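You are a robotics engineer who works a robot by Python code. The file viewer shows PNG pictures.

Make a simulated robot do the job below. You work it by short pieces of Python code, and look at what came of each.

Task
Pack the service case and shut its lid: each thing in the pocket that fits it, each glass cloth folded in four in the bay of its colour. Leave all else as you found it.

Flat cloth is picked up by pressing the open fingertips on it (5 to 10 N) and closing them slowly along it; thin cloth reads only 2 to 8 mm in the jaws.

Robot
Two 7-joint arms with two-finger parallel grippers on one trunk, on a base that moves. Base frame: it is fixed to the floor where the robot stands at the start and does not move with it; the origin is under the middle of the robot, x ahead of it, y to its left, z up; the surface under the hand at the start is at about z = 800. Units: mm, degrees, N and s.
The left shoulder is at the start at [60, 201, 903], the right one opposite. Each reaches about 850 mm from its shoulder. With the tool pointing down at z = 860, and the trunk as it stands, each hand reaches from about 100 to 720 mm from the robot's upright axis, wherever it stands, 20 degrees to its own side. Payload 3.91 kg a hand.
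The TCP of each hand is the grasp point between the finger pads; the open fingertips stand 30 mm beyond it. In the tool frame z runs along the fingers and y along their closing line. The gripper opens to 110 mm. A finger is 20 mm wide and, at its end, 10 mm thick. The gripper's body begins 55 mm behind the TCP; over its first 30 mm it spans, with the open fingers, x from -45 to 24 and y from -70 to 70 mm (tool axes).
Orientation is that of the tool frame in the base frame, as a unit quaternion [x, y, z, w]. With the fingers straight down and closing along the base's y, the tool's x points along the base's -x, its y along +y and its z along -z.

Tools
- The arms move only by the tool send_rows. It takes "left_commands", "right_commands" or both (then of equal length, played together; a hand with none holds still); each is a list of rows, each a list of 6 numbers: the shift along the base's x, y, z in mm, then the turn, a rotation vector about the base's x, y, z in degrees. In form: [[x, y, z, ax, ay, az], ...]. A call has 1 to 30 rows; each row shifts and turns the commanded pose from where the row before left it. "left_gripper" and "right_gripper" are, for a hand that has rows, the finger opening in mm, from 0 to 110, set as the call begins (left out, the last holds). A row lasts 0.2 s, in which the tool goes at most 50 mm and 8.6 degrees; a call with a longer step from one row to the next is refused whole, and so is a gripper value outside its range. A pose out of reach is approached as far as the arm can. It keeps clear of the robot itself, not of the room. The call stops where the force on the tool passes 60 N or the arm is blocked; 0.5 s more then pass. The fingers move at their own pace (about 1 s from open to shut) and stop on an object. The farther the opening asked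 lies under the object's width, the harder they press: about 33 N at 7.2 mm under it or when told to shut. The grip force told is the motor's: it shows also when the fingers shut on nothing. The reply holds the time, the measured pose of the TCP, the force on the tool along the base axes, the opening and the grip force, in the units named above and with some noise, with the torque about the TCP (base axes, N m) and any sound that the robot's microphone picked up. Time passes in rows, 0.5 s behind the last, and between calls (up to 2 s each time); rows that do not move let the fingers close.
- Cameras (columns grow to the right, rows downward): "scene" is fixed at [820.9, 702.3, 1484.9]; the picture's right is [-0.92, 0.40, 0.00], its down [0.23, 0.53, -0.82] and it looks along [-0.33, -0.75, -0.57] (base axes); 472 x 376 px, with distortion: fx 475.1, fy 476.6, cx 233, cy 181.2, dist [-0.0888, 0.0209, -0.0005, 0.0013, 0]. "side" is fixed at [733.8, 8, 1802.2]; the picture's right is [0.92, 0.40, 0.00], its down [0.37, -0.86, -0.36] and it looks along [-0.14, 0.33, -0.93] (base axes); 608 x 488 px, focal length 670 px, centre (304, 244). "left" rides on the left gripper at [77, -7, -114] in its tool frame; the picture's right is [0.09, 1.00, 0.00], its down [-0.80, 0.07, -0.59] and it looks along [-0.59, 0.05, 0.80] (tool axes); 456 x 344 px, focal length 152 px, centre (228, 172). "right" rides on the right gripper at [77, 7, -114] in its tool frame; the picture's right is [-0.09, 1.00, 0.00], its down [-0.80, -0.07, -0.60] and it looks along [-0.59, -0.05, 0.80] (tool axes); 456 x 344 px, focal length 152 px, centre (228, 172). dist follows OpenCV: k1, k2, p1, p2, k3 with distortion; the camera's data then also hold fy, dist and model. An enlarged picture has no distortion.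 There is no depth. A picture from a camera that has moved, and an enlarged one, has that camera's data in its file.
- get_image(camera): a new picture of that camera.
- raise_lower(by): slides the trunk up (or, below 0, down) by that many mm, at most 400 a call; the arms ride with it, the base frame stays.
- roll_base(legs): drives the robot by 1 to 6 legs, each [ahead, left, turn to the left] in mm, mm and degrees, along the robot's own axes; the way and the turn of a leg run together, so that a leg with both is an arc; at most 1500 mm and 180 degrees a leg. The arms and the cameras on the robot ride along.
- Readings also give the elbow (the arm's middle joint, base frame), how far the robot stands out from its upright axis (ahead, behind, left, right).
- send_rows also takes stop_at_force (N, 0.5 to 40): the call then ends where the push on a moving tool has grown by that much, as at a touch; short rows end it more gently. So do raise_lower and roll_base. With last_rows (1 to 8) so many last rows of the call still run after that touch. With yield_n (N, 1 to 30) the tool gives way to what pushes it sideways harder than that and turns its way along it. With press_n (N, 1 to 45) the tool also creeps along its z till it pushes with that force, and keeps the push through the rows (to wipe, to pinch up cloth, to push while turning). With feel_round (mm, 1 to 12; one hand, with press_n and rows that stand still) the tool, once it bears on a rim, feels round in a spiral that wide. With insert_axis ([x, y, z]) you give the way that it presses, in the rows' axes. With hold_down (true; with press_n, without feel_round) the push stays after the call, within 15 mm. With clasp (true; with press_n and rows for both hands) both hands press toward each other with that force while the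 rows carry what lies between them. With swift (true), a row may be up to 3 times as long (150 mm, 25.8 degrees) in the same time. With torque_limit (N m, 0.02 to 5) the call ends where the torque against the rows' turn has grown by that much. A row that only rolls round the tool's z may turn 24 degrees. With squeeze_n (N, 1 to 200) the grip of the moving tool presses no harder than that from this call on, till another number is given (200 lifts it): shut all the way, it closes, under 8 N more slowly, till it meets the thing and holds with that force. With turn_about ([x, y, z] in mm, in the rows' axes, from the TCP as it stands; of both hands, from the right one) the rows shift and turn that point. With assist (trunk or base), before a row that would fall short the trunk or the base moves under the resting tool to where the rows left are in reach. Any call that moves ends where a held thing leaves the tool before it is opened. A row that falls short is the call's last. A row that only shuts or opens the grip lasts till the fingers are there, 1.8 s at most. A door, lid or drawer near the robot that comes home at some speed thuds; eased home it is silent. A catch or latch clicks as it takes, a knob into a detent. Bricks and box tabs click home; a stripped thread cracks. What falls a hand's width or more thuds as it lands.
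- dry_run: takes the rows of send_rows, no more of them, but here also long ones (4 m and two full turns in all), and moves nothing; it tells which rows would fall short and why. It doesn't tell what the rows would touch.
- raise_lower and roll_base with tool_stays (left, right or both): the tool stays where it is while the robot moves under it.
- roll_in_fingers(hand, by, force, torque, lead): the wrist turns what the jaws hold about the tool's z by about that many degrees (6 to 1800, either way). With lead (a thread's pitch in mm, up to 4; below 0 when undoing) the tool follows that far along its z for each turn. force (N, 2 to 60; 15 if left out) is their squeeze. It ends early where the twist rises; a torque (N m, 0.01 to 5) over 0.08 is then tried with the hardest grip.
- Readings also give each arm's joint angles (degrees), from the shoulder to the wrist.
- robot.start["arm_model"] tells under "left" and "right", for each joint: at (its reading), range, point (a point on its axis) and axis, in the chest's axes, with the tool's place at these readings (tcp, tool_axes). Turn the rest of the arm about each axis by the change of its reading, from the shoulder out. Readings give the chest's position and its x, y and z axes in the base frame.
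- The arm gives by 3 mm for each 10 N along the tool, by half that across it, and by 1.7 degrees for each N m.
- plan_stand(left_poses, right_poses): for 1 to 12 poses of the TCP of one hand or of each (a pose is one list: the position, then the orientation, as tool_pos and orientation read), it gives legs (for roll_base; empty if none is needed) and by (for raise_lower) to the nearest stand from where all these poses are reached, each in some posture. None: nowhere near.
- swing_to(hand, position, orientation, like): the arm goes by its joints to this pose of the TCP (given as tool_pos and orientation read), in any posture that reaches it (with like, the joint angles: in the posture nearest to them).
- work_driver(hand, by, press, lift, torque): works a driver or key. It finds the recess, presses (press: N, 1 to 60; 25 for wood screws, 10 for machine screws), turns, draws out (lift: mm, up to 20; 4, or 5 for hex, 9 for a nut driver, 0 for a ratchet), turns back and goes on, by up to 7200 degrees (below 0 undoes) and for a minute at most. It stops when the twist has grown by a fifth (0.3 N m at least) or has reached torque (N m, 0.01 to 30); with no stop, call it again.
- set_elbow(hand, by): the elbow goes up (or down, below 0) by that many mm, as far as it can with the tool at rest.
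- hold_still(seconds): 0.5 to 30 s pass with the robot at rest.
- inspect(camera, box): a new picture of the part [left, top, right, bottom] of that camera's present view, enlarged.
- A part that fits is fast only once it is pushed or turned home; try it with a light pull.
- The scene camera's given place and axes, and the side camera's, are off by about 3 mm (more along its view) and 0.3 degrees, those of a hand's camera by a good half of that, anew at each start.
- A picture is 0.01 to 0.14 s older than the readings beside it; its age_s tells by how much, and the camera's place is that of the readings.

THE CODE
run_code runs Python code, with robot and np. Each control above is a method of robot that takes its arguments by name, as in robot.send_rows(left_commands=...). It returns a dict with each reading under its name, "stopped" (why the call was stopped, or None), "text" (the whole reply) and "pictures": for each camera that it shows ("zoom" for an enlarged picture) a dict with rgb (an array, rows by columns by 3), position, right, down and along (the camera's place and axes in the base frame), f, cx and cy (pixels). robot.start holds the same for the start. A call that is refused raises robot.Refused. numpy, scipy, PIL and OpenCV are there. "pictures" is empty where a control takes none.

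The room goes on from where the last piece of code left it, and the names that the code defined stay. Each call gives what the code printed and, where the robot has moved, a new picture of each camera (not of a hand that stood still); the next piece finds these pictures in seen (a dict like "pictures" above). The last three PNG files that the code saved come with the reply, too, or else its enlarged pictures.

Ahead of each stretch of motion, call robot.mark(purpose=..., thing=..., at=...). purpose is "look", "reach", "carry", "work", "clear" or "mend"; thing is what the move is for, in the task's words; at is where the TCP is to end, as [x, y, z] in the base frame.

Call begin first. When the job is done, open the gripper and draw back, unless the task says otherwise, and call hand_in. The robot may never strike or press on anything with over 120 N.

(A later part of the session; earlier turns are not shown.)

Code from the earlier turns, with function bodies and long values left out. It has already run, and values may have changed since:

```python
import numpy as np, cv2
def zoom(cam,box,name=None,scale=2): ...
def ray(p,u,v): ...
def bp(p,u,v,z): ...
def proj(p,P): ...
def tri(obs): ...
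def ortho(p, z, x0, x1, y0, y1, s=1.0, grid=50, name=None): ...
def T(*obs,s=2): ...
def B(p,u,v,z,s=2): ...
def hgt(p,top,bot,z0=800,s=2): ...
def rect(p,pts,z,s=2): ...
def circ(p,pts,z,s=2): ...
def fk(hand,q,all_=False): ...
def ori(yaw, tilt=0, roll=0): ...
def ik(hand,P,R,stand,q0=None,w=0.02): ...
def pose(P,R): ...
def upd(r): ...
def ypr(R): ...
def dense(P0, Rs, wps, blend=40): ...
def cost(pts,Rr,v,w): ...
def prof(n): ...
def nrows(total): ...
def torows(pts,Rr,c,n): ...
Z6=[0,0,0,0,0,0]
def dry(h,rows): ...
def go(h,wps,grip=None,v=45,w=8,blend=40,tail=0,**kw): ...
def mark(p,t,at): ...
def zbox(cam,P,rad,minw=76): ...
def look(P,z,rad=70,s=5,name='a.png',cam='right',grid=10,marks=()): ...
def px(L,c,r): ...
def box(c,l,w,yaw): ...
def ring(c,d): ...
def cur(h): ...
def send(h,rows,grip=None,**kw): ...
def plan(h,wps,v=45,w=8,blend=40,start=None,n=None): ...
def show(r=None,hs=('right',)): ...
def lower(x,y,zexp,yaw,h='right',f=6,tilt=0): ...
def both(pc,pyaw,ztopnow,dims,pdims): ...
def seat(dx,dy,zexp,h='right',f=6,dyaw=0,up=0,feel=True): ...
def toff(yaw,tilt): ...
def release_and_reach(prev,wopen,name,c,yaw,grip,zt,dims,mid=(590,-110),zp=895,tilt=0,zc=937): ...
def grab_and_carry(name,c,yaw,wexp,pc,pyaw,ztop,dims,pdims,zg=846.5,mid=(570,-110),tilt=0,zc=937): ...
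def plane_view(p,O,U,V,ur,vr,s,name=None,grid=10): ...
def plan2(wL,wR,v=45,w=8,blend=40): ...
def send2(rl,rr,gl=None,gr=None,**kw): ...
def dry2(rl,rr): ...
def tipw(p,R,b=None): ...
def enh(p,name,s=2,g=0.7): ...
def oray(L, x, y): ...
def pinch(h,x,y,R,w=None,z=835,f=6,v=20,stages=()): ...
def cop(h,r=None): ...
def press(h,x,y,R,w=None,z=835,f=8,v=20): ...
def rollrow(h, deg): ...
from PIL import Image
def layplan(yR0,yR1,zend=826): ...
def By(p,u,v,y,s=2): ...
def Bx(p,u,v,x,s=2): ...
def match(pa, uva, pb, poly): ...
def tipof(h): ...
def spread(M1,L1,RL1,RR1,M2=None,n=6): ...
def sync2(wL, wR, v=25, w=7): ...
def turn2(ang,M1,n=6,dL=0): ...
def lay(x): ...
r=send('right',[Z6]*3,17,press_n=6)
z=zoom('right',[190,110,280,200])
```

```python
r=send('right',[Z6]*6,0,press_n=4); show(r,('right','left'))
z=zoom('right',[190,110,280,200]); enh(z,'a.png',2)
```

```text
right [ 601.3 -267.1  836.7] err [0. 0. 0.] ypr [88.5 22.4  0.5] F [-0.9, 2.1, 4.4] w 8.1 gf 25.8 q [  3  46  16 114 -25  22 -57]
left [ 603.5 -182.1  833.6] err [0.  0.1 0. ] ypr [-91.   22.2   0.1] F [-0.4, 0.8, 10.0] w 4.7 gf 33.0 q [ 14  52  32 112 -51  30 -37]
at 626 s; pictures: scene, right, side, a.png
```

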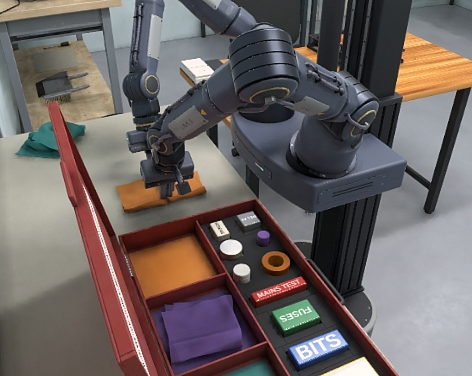

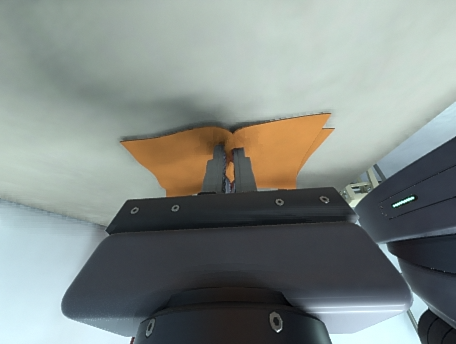

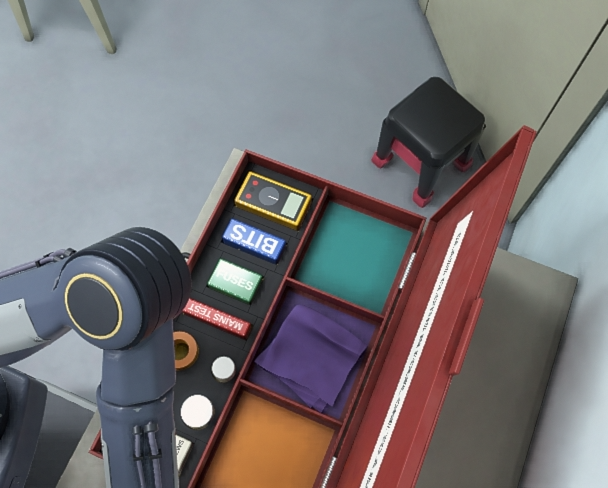

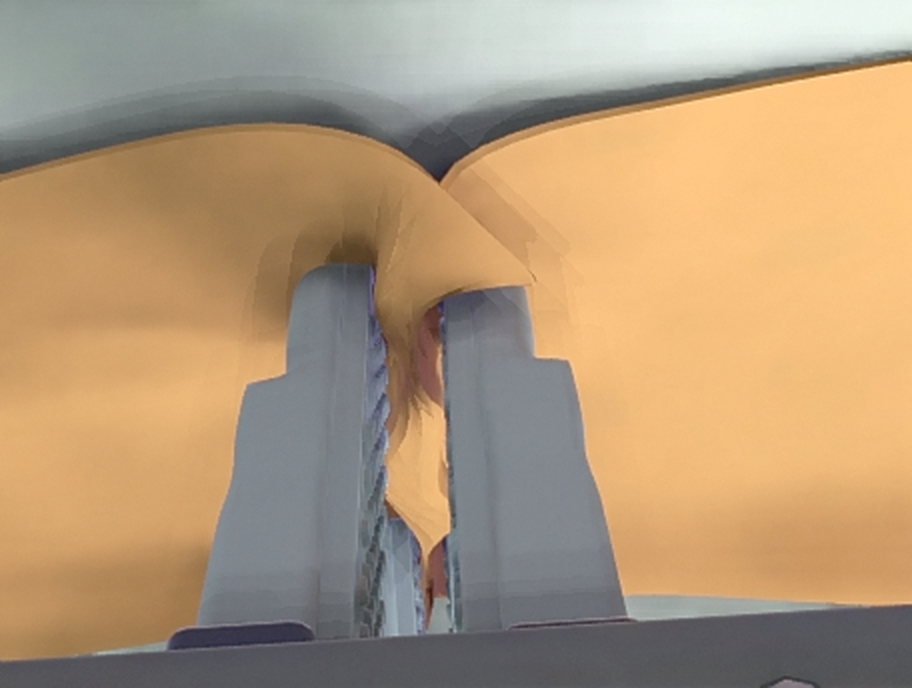

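```python
mark('work','orange glass cloth',[603,-182,885])
RL=ori(-90,22); RR=ori(90,22)
tl=tipof('left'); tr=tipof('right'); print(tl,tr)
rl,rr=sync2([tipw([603,tl[1],858],RL)],[tipw([603,tr[1]+1,858],RR)],v=9)
r=send2(rl,rr); show(r,('left','right'))
z=zoom('right',[170,100,300,230]); enh(z,'a.png',2)
z=zoom('scene',[100,140,220,236],'b.png',2)
```

```text
[ 603.34967954 -193.53082596  805.82486675] [ 601.3902721  -255.6267893   808.97418832]
left [ 603.2 -182.9  881.8] err [ 0.2 -0.6 -4. ] ypr [-90.3  21.7  -0.3] F [-0.1, -1.9, 0.3] w 3.8 gf 32.6 q [ 15  46  38 113 -44  37 -38]
right [ 602.2 -266.4  883.1] err [-0.8 -0.5 -2.7] ypr [89.6 21.8  0.1] F [0.4, 1.0, -0.9] w 4.1 gf 13.5 q [  2  40  20 114 -22  30 -58]
at 628 s; pictures: scene, right, left, side, a.png, b.png
```

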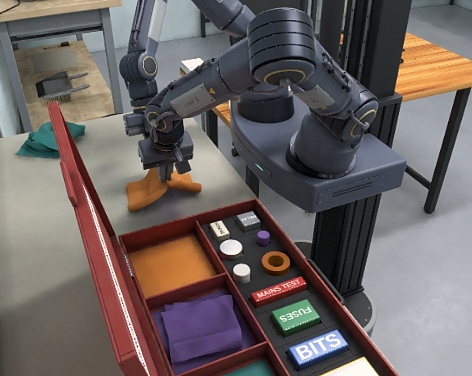

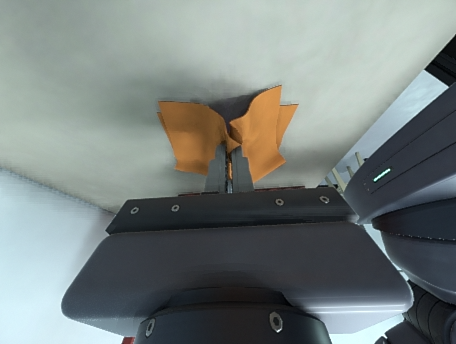

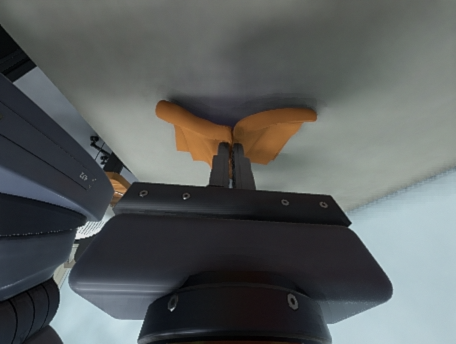

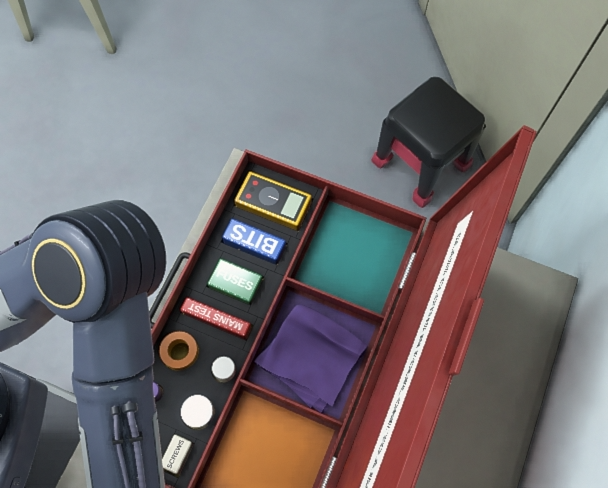

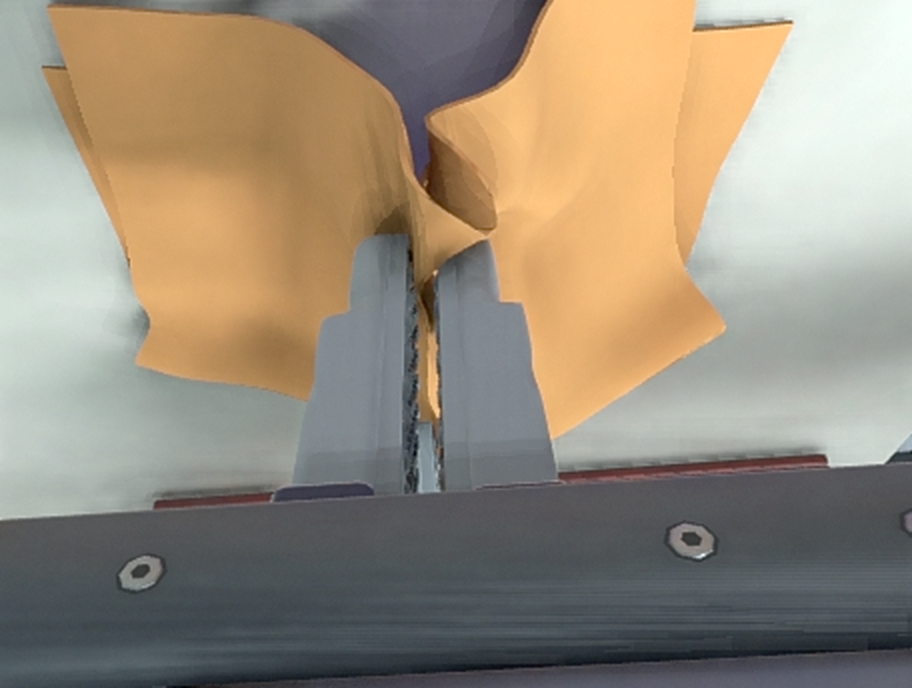

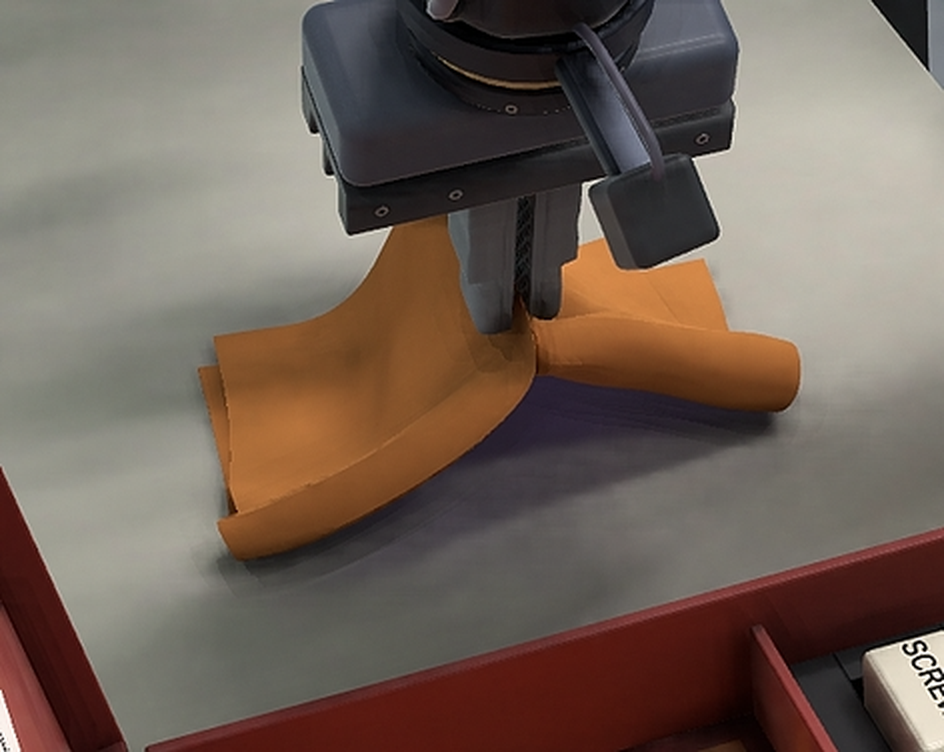

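```python
mark('work','orange glass cloth',[590,-182,975])
tl=tipof('left'); tr=tipof('right'); print(tl,tr)
rl,rr=sync2([tipw([603,tl[1],945],RL)],[tipw([603,tr[1]+1,945],RR)],v=14)
r=send2(rl,rr); show(r,('left','right'))
z=zoom('right',[150,80,320,230]); enh(z,'a.png',2)
z=zoom('scene',[100,130,220,226],'b.png',2)
z=zoom('left',[150,80,320,230]); enh(z,'c.png',2)
```

```text
[ 602.99924291 -193.53219269  857.9984823 ] [ 603.00198453 -254.62611275  857.99876293]
left [ 602.7 -183.4  969.7] err [-0.3 -1.1 -3.1] ypr [-90.3  21.6  -0.2] F [0.6, -1.0, -0.2] w 3.8 gf 32.6 q [ 17  36  48 110 -33  49 -43]
right [ 602.2 -266.5  970.7] err [-0.8 -1.6 -2.1] ypr [89.9 21.6 -0. ] F [0.1, 0.4, -1.1] w 4.1 gf 12.9 q [  3  29  26 110 -16  44 -58]
at 633 s; pictures: scene, right, left, side, a.png, b.png, c.png
```

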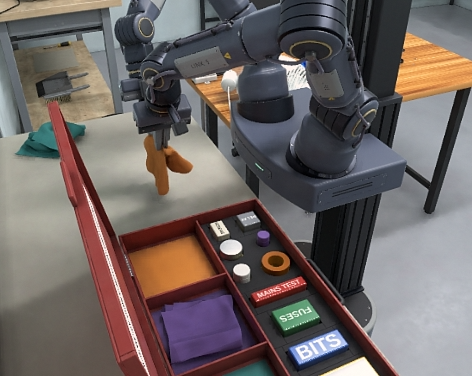

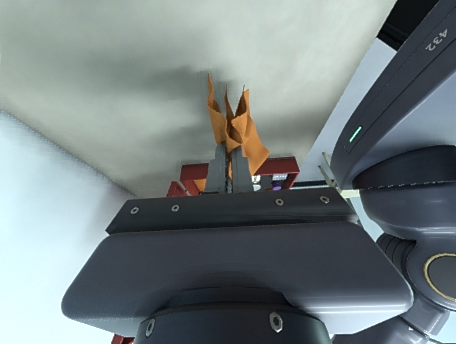

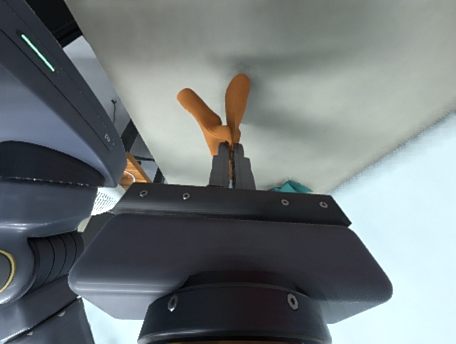

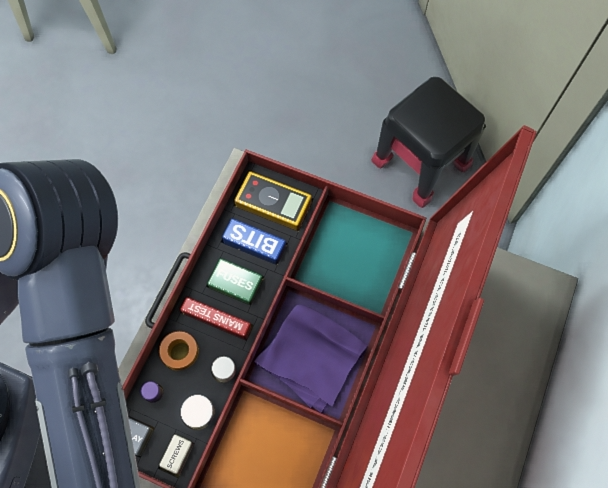

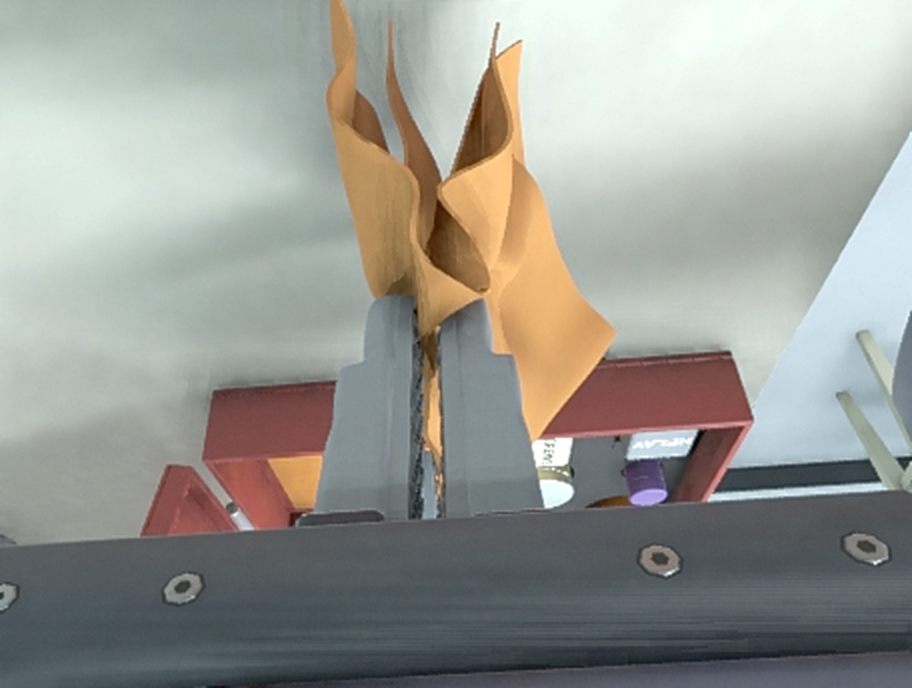

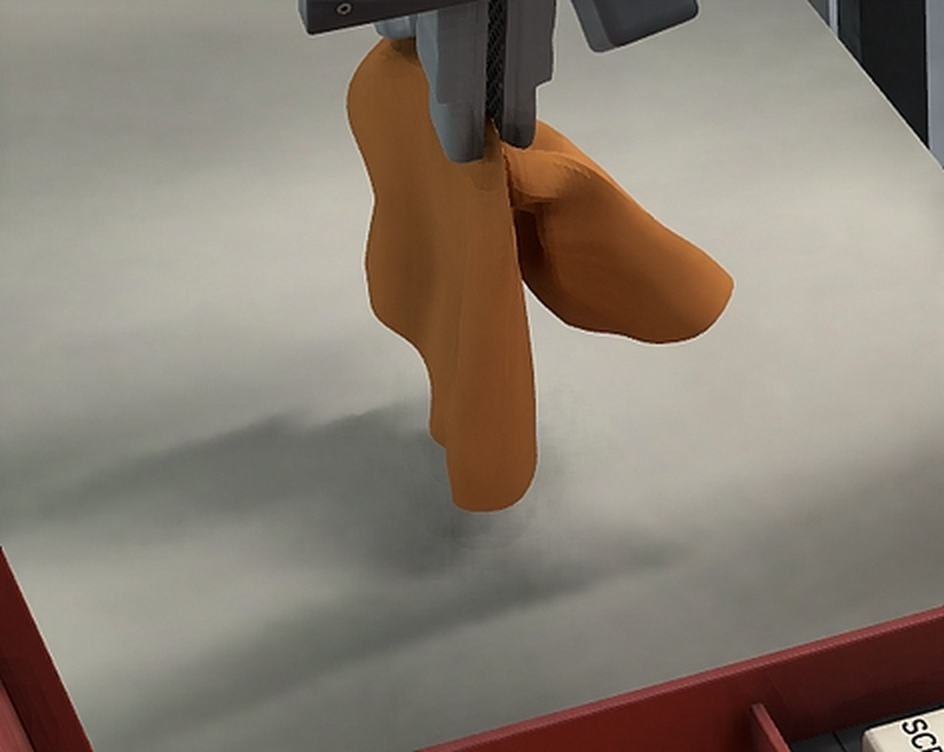

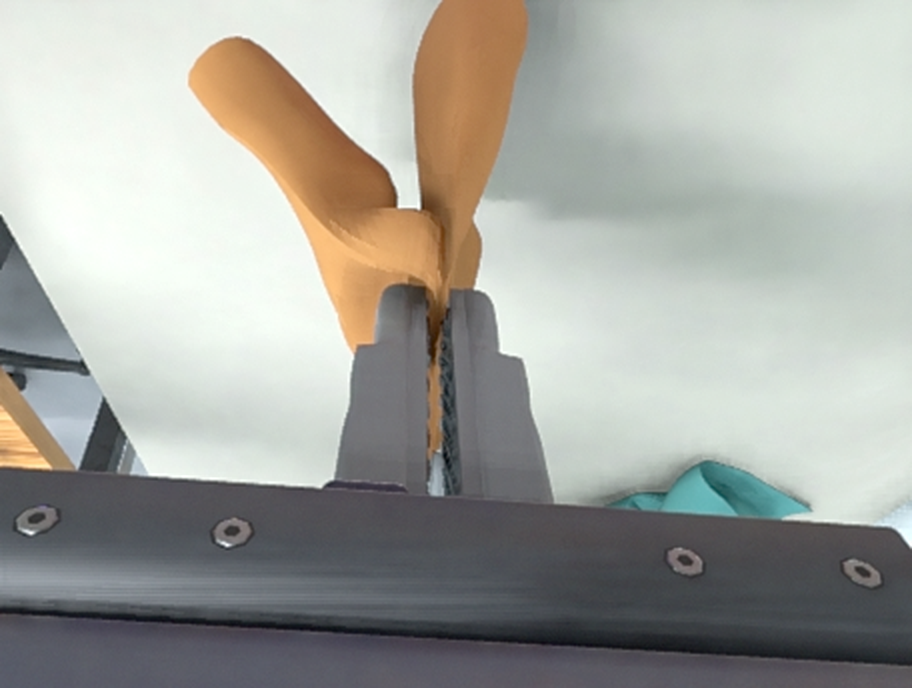

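```python
zr=zoom('right',[170,55,300,185]); enh(zr,'a.png',2)
zs=zoom('scene',[120,125,210,205],'b.png',2)
zl=zoom('left',[150,55,300,185]); enh(zl,'c.png',2)
print(zr['rgb'].shape, zs['rgb'].shape, zl['rgb'].shape)
```

```text
(344, 456, 3) (376, 472, 3) (344, 456, 3)
at 633 s; pictures: a.png, b.png, c.png
```

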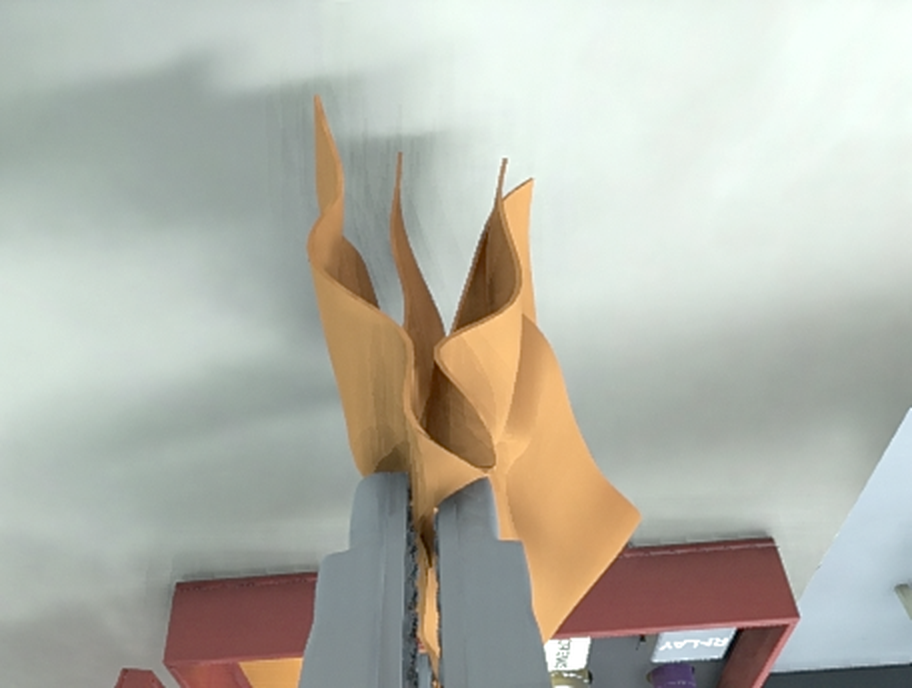

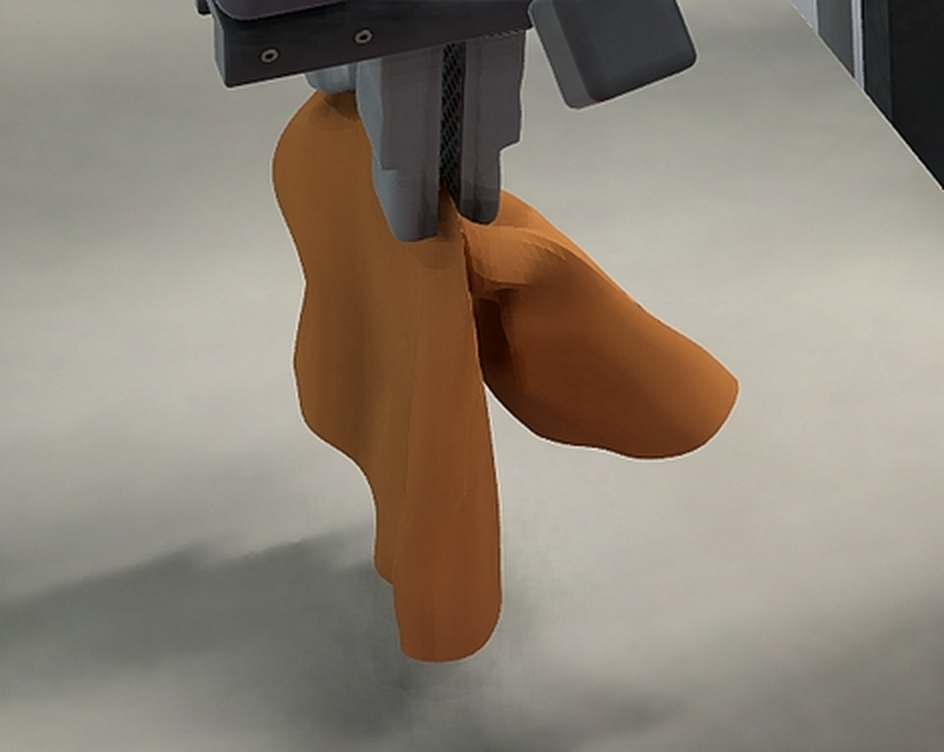

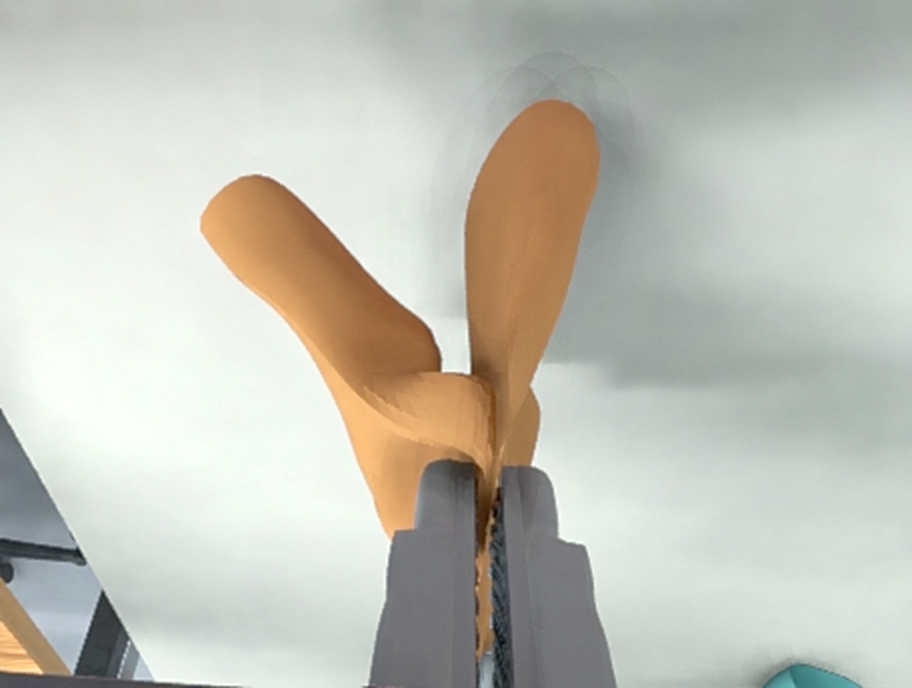

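```python
print('crease end +x half',T((zs,455,660),(zl,552,100)))
print('crease end -x half',T((zs,725,420),(zl,240,178)))
print('-x half tip', T((zs,738,385),(zl,201,225),(zr,640,515)))
for uv in ((317,95),(400,152),(505,158),(532,178)):
    print(uv,[By(zr,*uv,y) for y in (-300,-285,-270)])
print(match(zr,(317,95),zs,[(297,350),(305,425),(360,462),(375,500),(375,570),(395,585)]))
```

```text
crease end +x half (array([ 615.8, -170.1,  827.8]), [array([-2.5, -0.5]), array([-2. , -1.7])])
crease end -x half (array([ 545.8, -167. ,  880.7]), [array([-6.8,  1.8]), array([-8.4, -1.7])])
-x half tip (array([ 537.5, -175. ,  885.5]), [array([-3.3, -0.9]), array([-7.2, -2.4]), array([-2.4, -1. ])])
(317, 95) [array([ 616.8, -300. ,  871.1]), array([ 620.9, -285. ,  838.1]), array([ 625., -270.,  805.])]
(400, 152) [array([ 600.3, -300. ,  895.6]), array([ 601.4, -285. ,  867.2]), array([ 602.4, -270. ,  838.7])]
(505, 158) [array([ 581.4, -300. ,  901.2]), array([ 578.9, -285. ,  873.8]), array([ 576.3, -270. ,  846.3])]
(532, 178) [array([ 577.3, -300. ,  908.4]), array([ 574. , -285. ,  882.3]), array([ 570.7, -270. ,  856.2])]
(np.float64(0.1), array([ 619.7, -289.5,  848. ]), array([297., 353.]))
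at 633 s; pictures: none, as the robot has not moved
```

```python
p=robot.get_image(camera='right')['pictures']['right']
P,R=cur('right')
def tool_ray(u,v):
    o,d=ray(p,u,v); return R.inv().apply(o-P),R.inv().apply(d)
for uv,zz in (((127,200),-55),((335,187),-55)):
    o,d=tool_ray(*uv); print(uv,np.round(o+d*(zz-o[2])/d[2],1))
for uv in ((106,232),(357,219),(62,305),(412,292)):
    o,d=tool_ray(*uv); print(uv,[np.round(o+d*(xx-o[0])/d[0],1) for xx in (22,26,30)])
Image.fromarray(p['rgb']).resize((912,688)).save('a.png')
```

```text
(127, 200) [ 19.3 -54.8 -55. ]
(335, 187) [ 19.4  58.  -55. ]
(106, 232) [array([ 22. , -50.9, -76.6]), array([ 26. , -46.7, -79.3]), array([ 30. , -42.5, -82. ])]
(357, 219) [array([ 22. ,  53.9, -76.5]), array([ 26. ,  50.5, -79.2]), array([ 30. ,  47.1, -81.9])]
(62, 305) [array([  22. ,  -48.3, -101. ]), array([  26. ,  -44.3, -102. ]), array([  30. ,  -40.3, -102.9])]
(412, 292) [array([  22. ,   52.9, -100.1]), array([  26. ,   49.5, -101.1]), array([  30. ,   46.2, -102.1])]
at 633 s; pictures: a.png
```

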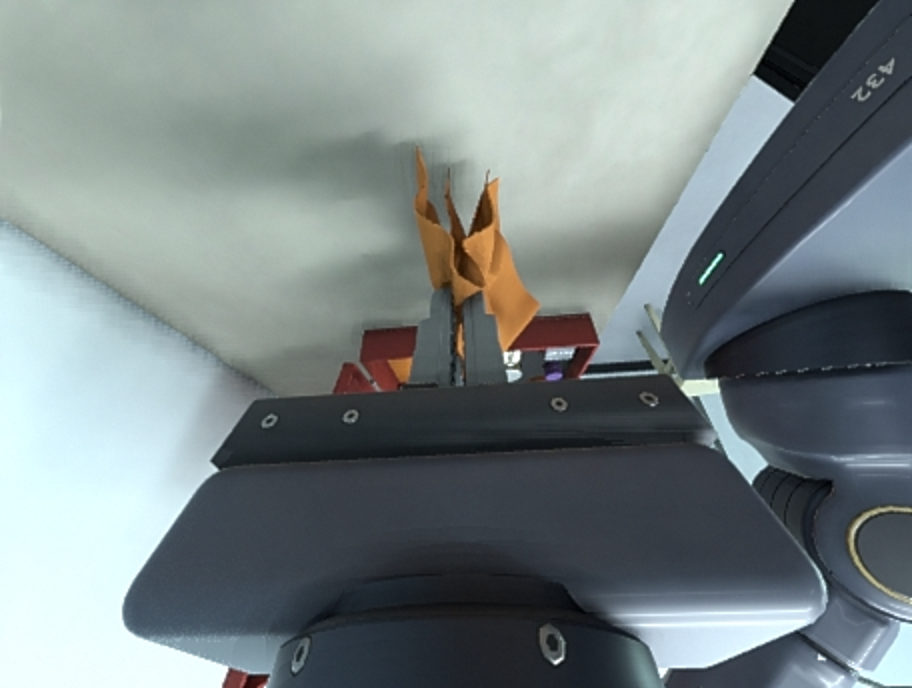

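```python
yl,yr=76.5,16.5
wl=[tipw([575,yl-190,970],RL),tipw([540,yl-60,972],RL),tipw([536,yl-12,965],RL),tipw([546,yl,944],RL),tipw([575,yl,925],RL),tipw([612,yl,911],RL)]
wr=[tipw([575,yr-190,970],RR),tipw([540,yr-60,972],RR),tipw([536,yr-12,965],RR),tipw([546,yr,944],RR),tipw([575,yr,925],RR),tipw([612,yr,911],RR)]
wl2=[tipw([650,yl,891],RL),tipw([680,yl,860],RL),tipw([696,yl,833],RL)]
wr2=[tipw([650,yr,891],RR),tipw([680,yr,860],RR),tipw([696,yr,833],RR)]
rl,rr=sync2(wl+wl2,wr+wr2,v=30)
print(len(rl)); dry2(rl,rr)
```

```text
19
at 633 s; pictures: scene, side
```

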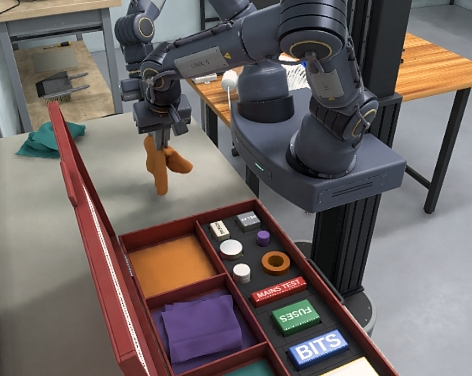

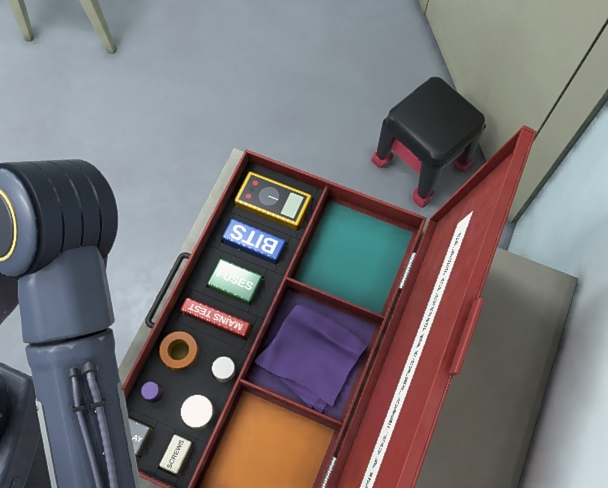

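```python
mark('carry','orange glass cloth',[696,88,861])
rl,rr=sync2(wl,wr,v=20)
r=send2(rl,rr); show(r,('left','right'))
zr=zoom('right',[150,55,320,200]); enh(zr,'a.png',2)
zs=zoom('scene',[115,205,255,317],'b.png',2)
zl=zoom('left',[140,55,310,200]); enh(zl,'c.png',2)
```

```text
left [613.1  87.6 933.3] err [ 1.1 -0.1 -5.5] ypr [-90.3  21.7  -0.3] F [0.4, -1.4, 0.0] w 3.8 gf 33.0 q [ 61  32  52 102 -27  60 -89]
right [611.    5.4 935.9] err [-1.   0.2 -2.9] ypr [89.9 21.9 -0.2] F [-0.8, 1.1, 0.1] w 4.1 gf 12.8 q [-33  60  20  79 -24  44 -30]
at 638 s; pictures: scene, right, left, side, a.png, b.png, c.png
```

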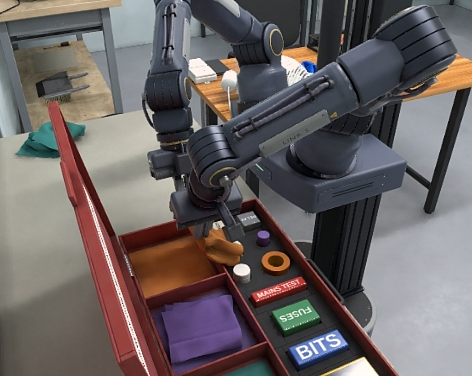

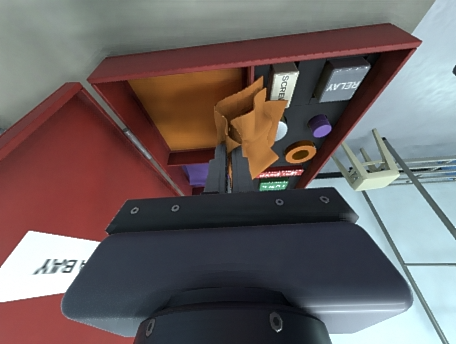

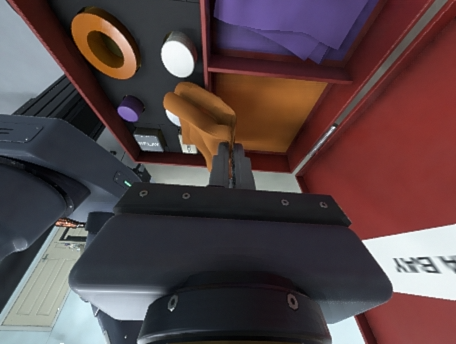

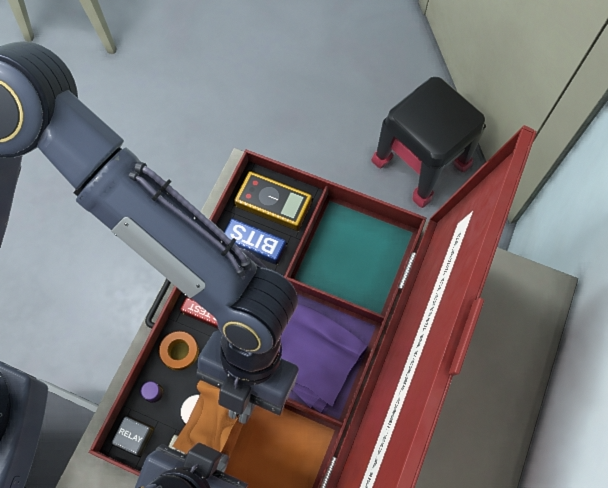

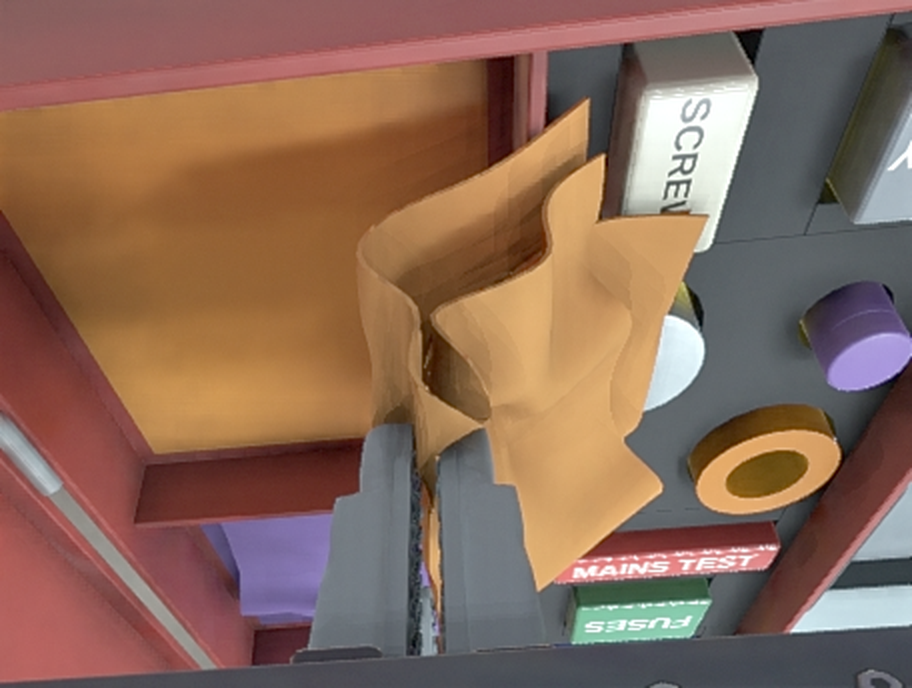

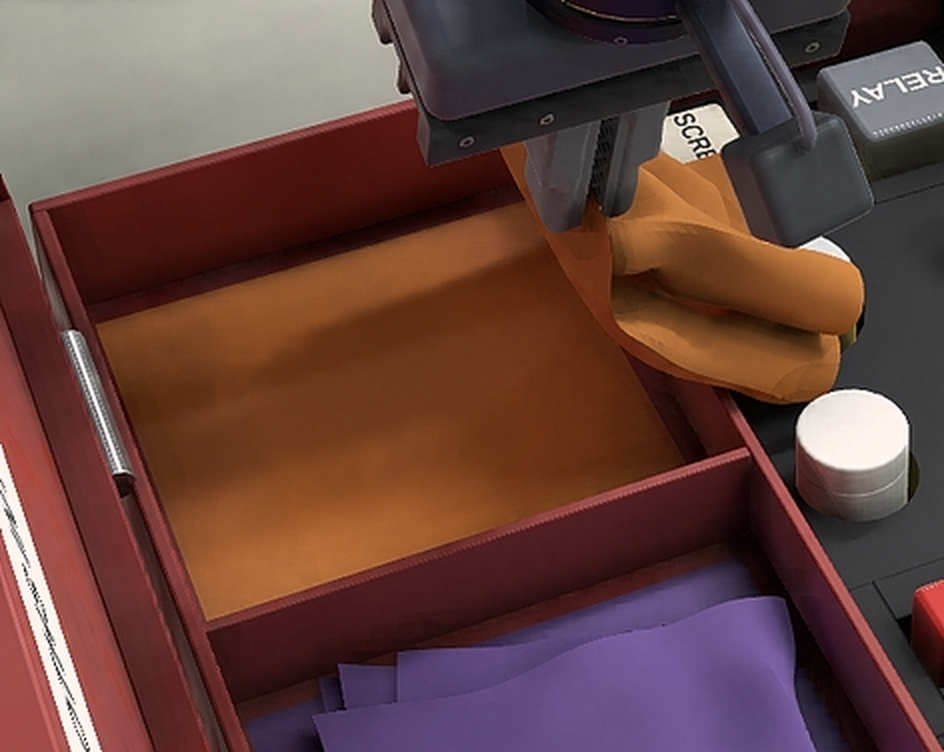

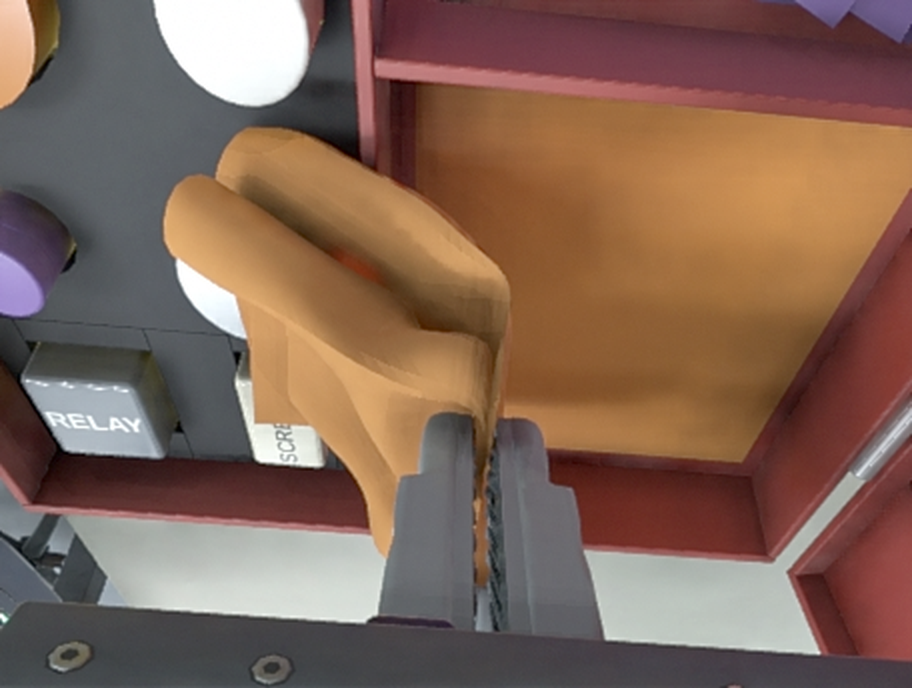

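```python
wl2=[tipw([649,yl,895],RL),tipw([679,yl,866],RL),tipw([696,yl,837],RL)]
wr2=[tipw([651,yr,892],RR),tipw([681,yr,863],RR),tipw([698,yr,834],RR)]
rl,rr=sync2(wl2,wr2,v=12)
r=send2(rl,rr); show(r,('left','right'))
zr=zoom('right',[150,65,340,210]); enh(zr,'a.png',2)
zs=zoom('scene',[115,215,245,319],'b.png',2)
zl=zoom('left',[120,65,310,210]); enh(zl,'c.png',2)
```

```text
left [696.7  87.4 859.5] err [ 0.7 -0.4 -5.3] ypr [-90.3  21.7  -0.2] F [-0.2, -0.7, -0.4] w 3.8 gf 32.7 q [ 48  50  44  86 -36  60 -86]
right [698.6   5.1 858.5] err [ 0.6 -0.2 -3.3] ypr [89.9 21.9 -0.2] F [0.1, 0.3, 0.6] w 3.5 gf 32.9 q [-27  75  20  60 -25  47 -41]
at 642 s; pictures: scene, right, left, side, a.png, b.png, c.png
```

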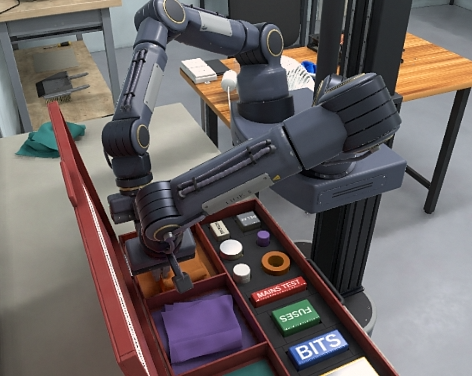

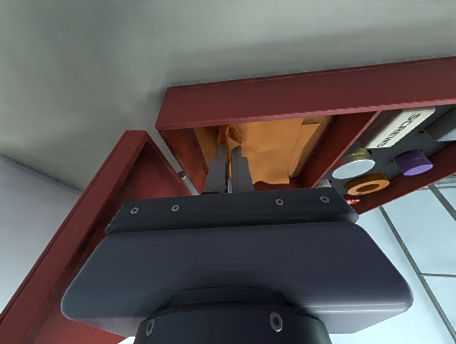

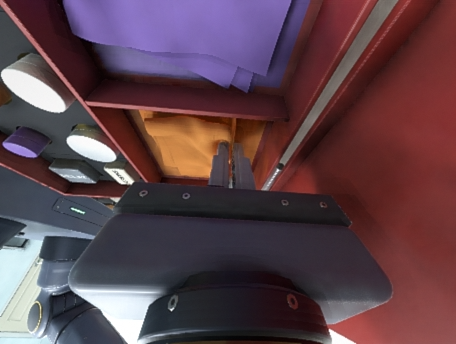

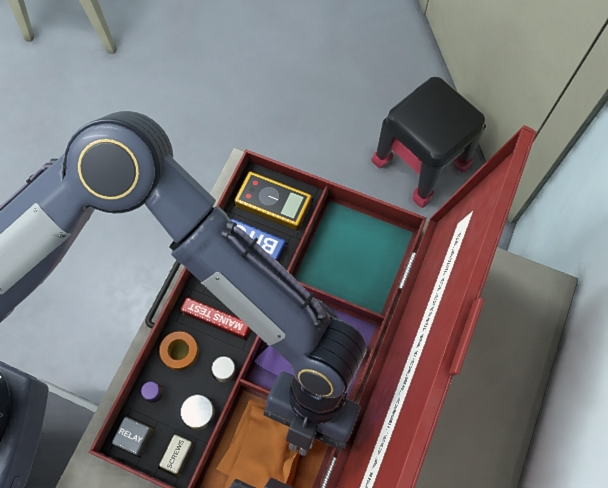

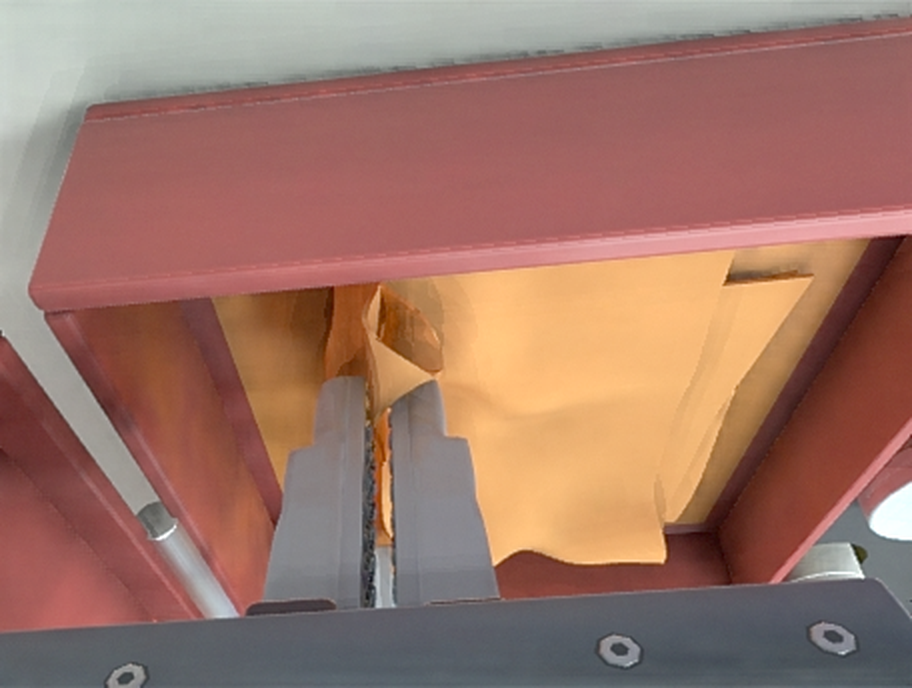

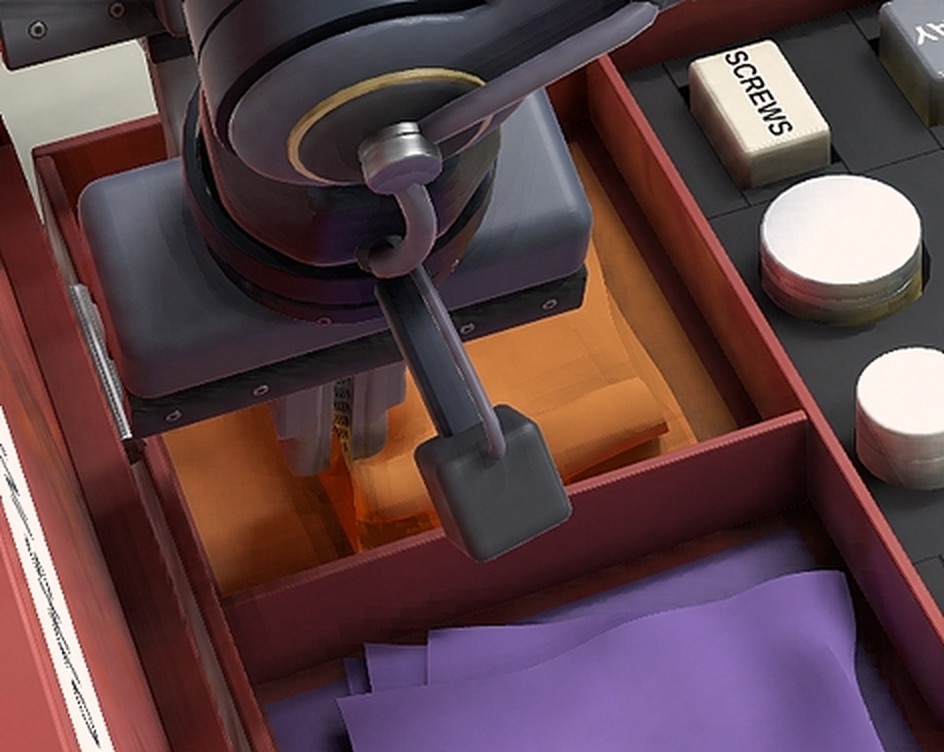

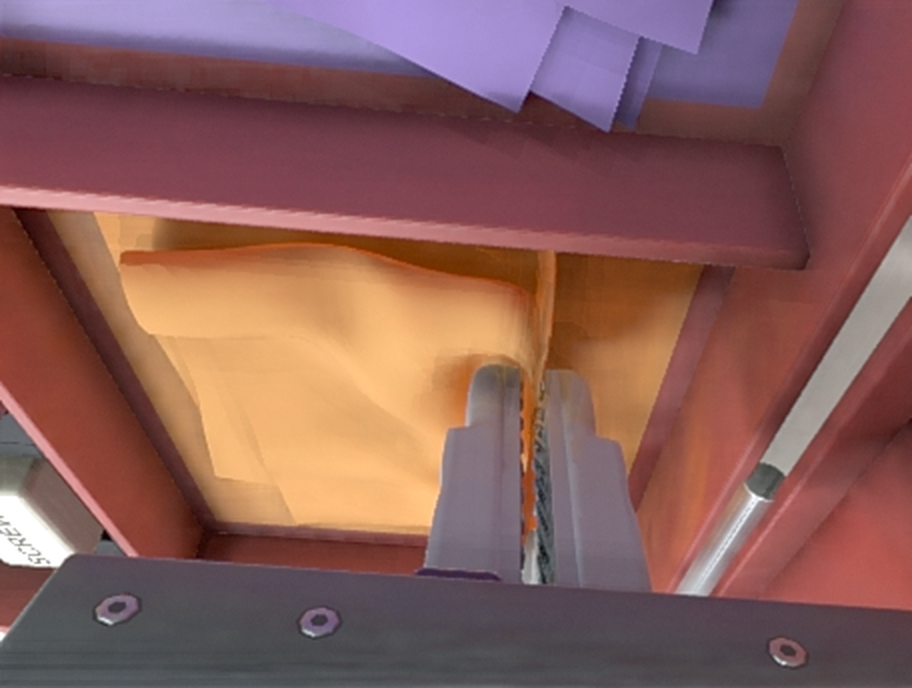

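```python
def LR(ro): return ori(-90,22,ro),ori(90,22,-ro)
print(LR(20)[0].apply([0,0,1]),LR(20)[1].apply([0,0,1]))
wl3=[tipw([703,yl,838],LR(6)[0]),tipw([712,yl,846],LR(13)[0]),tipw([721,yl,859],LR(20)[0]),tipw([722,yl,875],LR(20)[0]),tipw([690,yl+25,935],LR(14)[0])]
wr3=[tipw([704,yr,836],LR(6)[1]),tipw([712,yr,844],LR(13)[1]),tipw([721,yr,857],LR(20)[1]),tipw([722,yr,873],LR(20)[1]),tipw([690,yr-25,933],LR(14)[1])]
rl,rr=sync2(wl3[:4],wr3[:4],v=9,w=5)
print(len(rl),dry2(rl,rr))
mark('clear','orange glass cloth',wl3[-1][0])
r=send2([Z6]*2+rl,[Z6]*2+rr,15,15); show(r,('left','right'))
zr=zoom('right',[150,65,340,210]); enh(zr,'a.png',2)
zs=zoom('scene',[115,215,245,319],'b.png',2)
zl=zoom('left',[120,65,310,210]); enh(zl,'c.png',2)
```

```text
[ 0.31711555 -0.37460659 -0.87126783] [ 0.31711555  0.37460659 -0.87126783]
8 True
left [712.6  88.5 899.5] err [ 0.1  0.7 -1.6] ypr [-90.2  21.9  19.9] F [-0.6, 0.5, -0.8] w 14.6 gf 0.2 q [ 57  43  51  96 -37  40 -91]
right [712.7   5.8 895. ] err [ 0.3  0.5 -4.1] ypr [ 89.9  22.  -20. ] F [0.1, 0.4, 0.9] w 14.5 gf 0.0 q [-36  66   7  72 -34  29 -30]
at 644 s; pictures: scene, right, left, side, a.png, b.png, c.png
```

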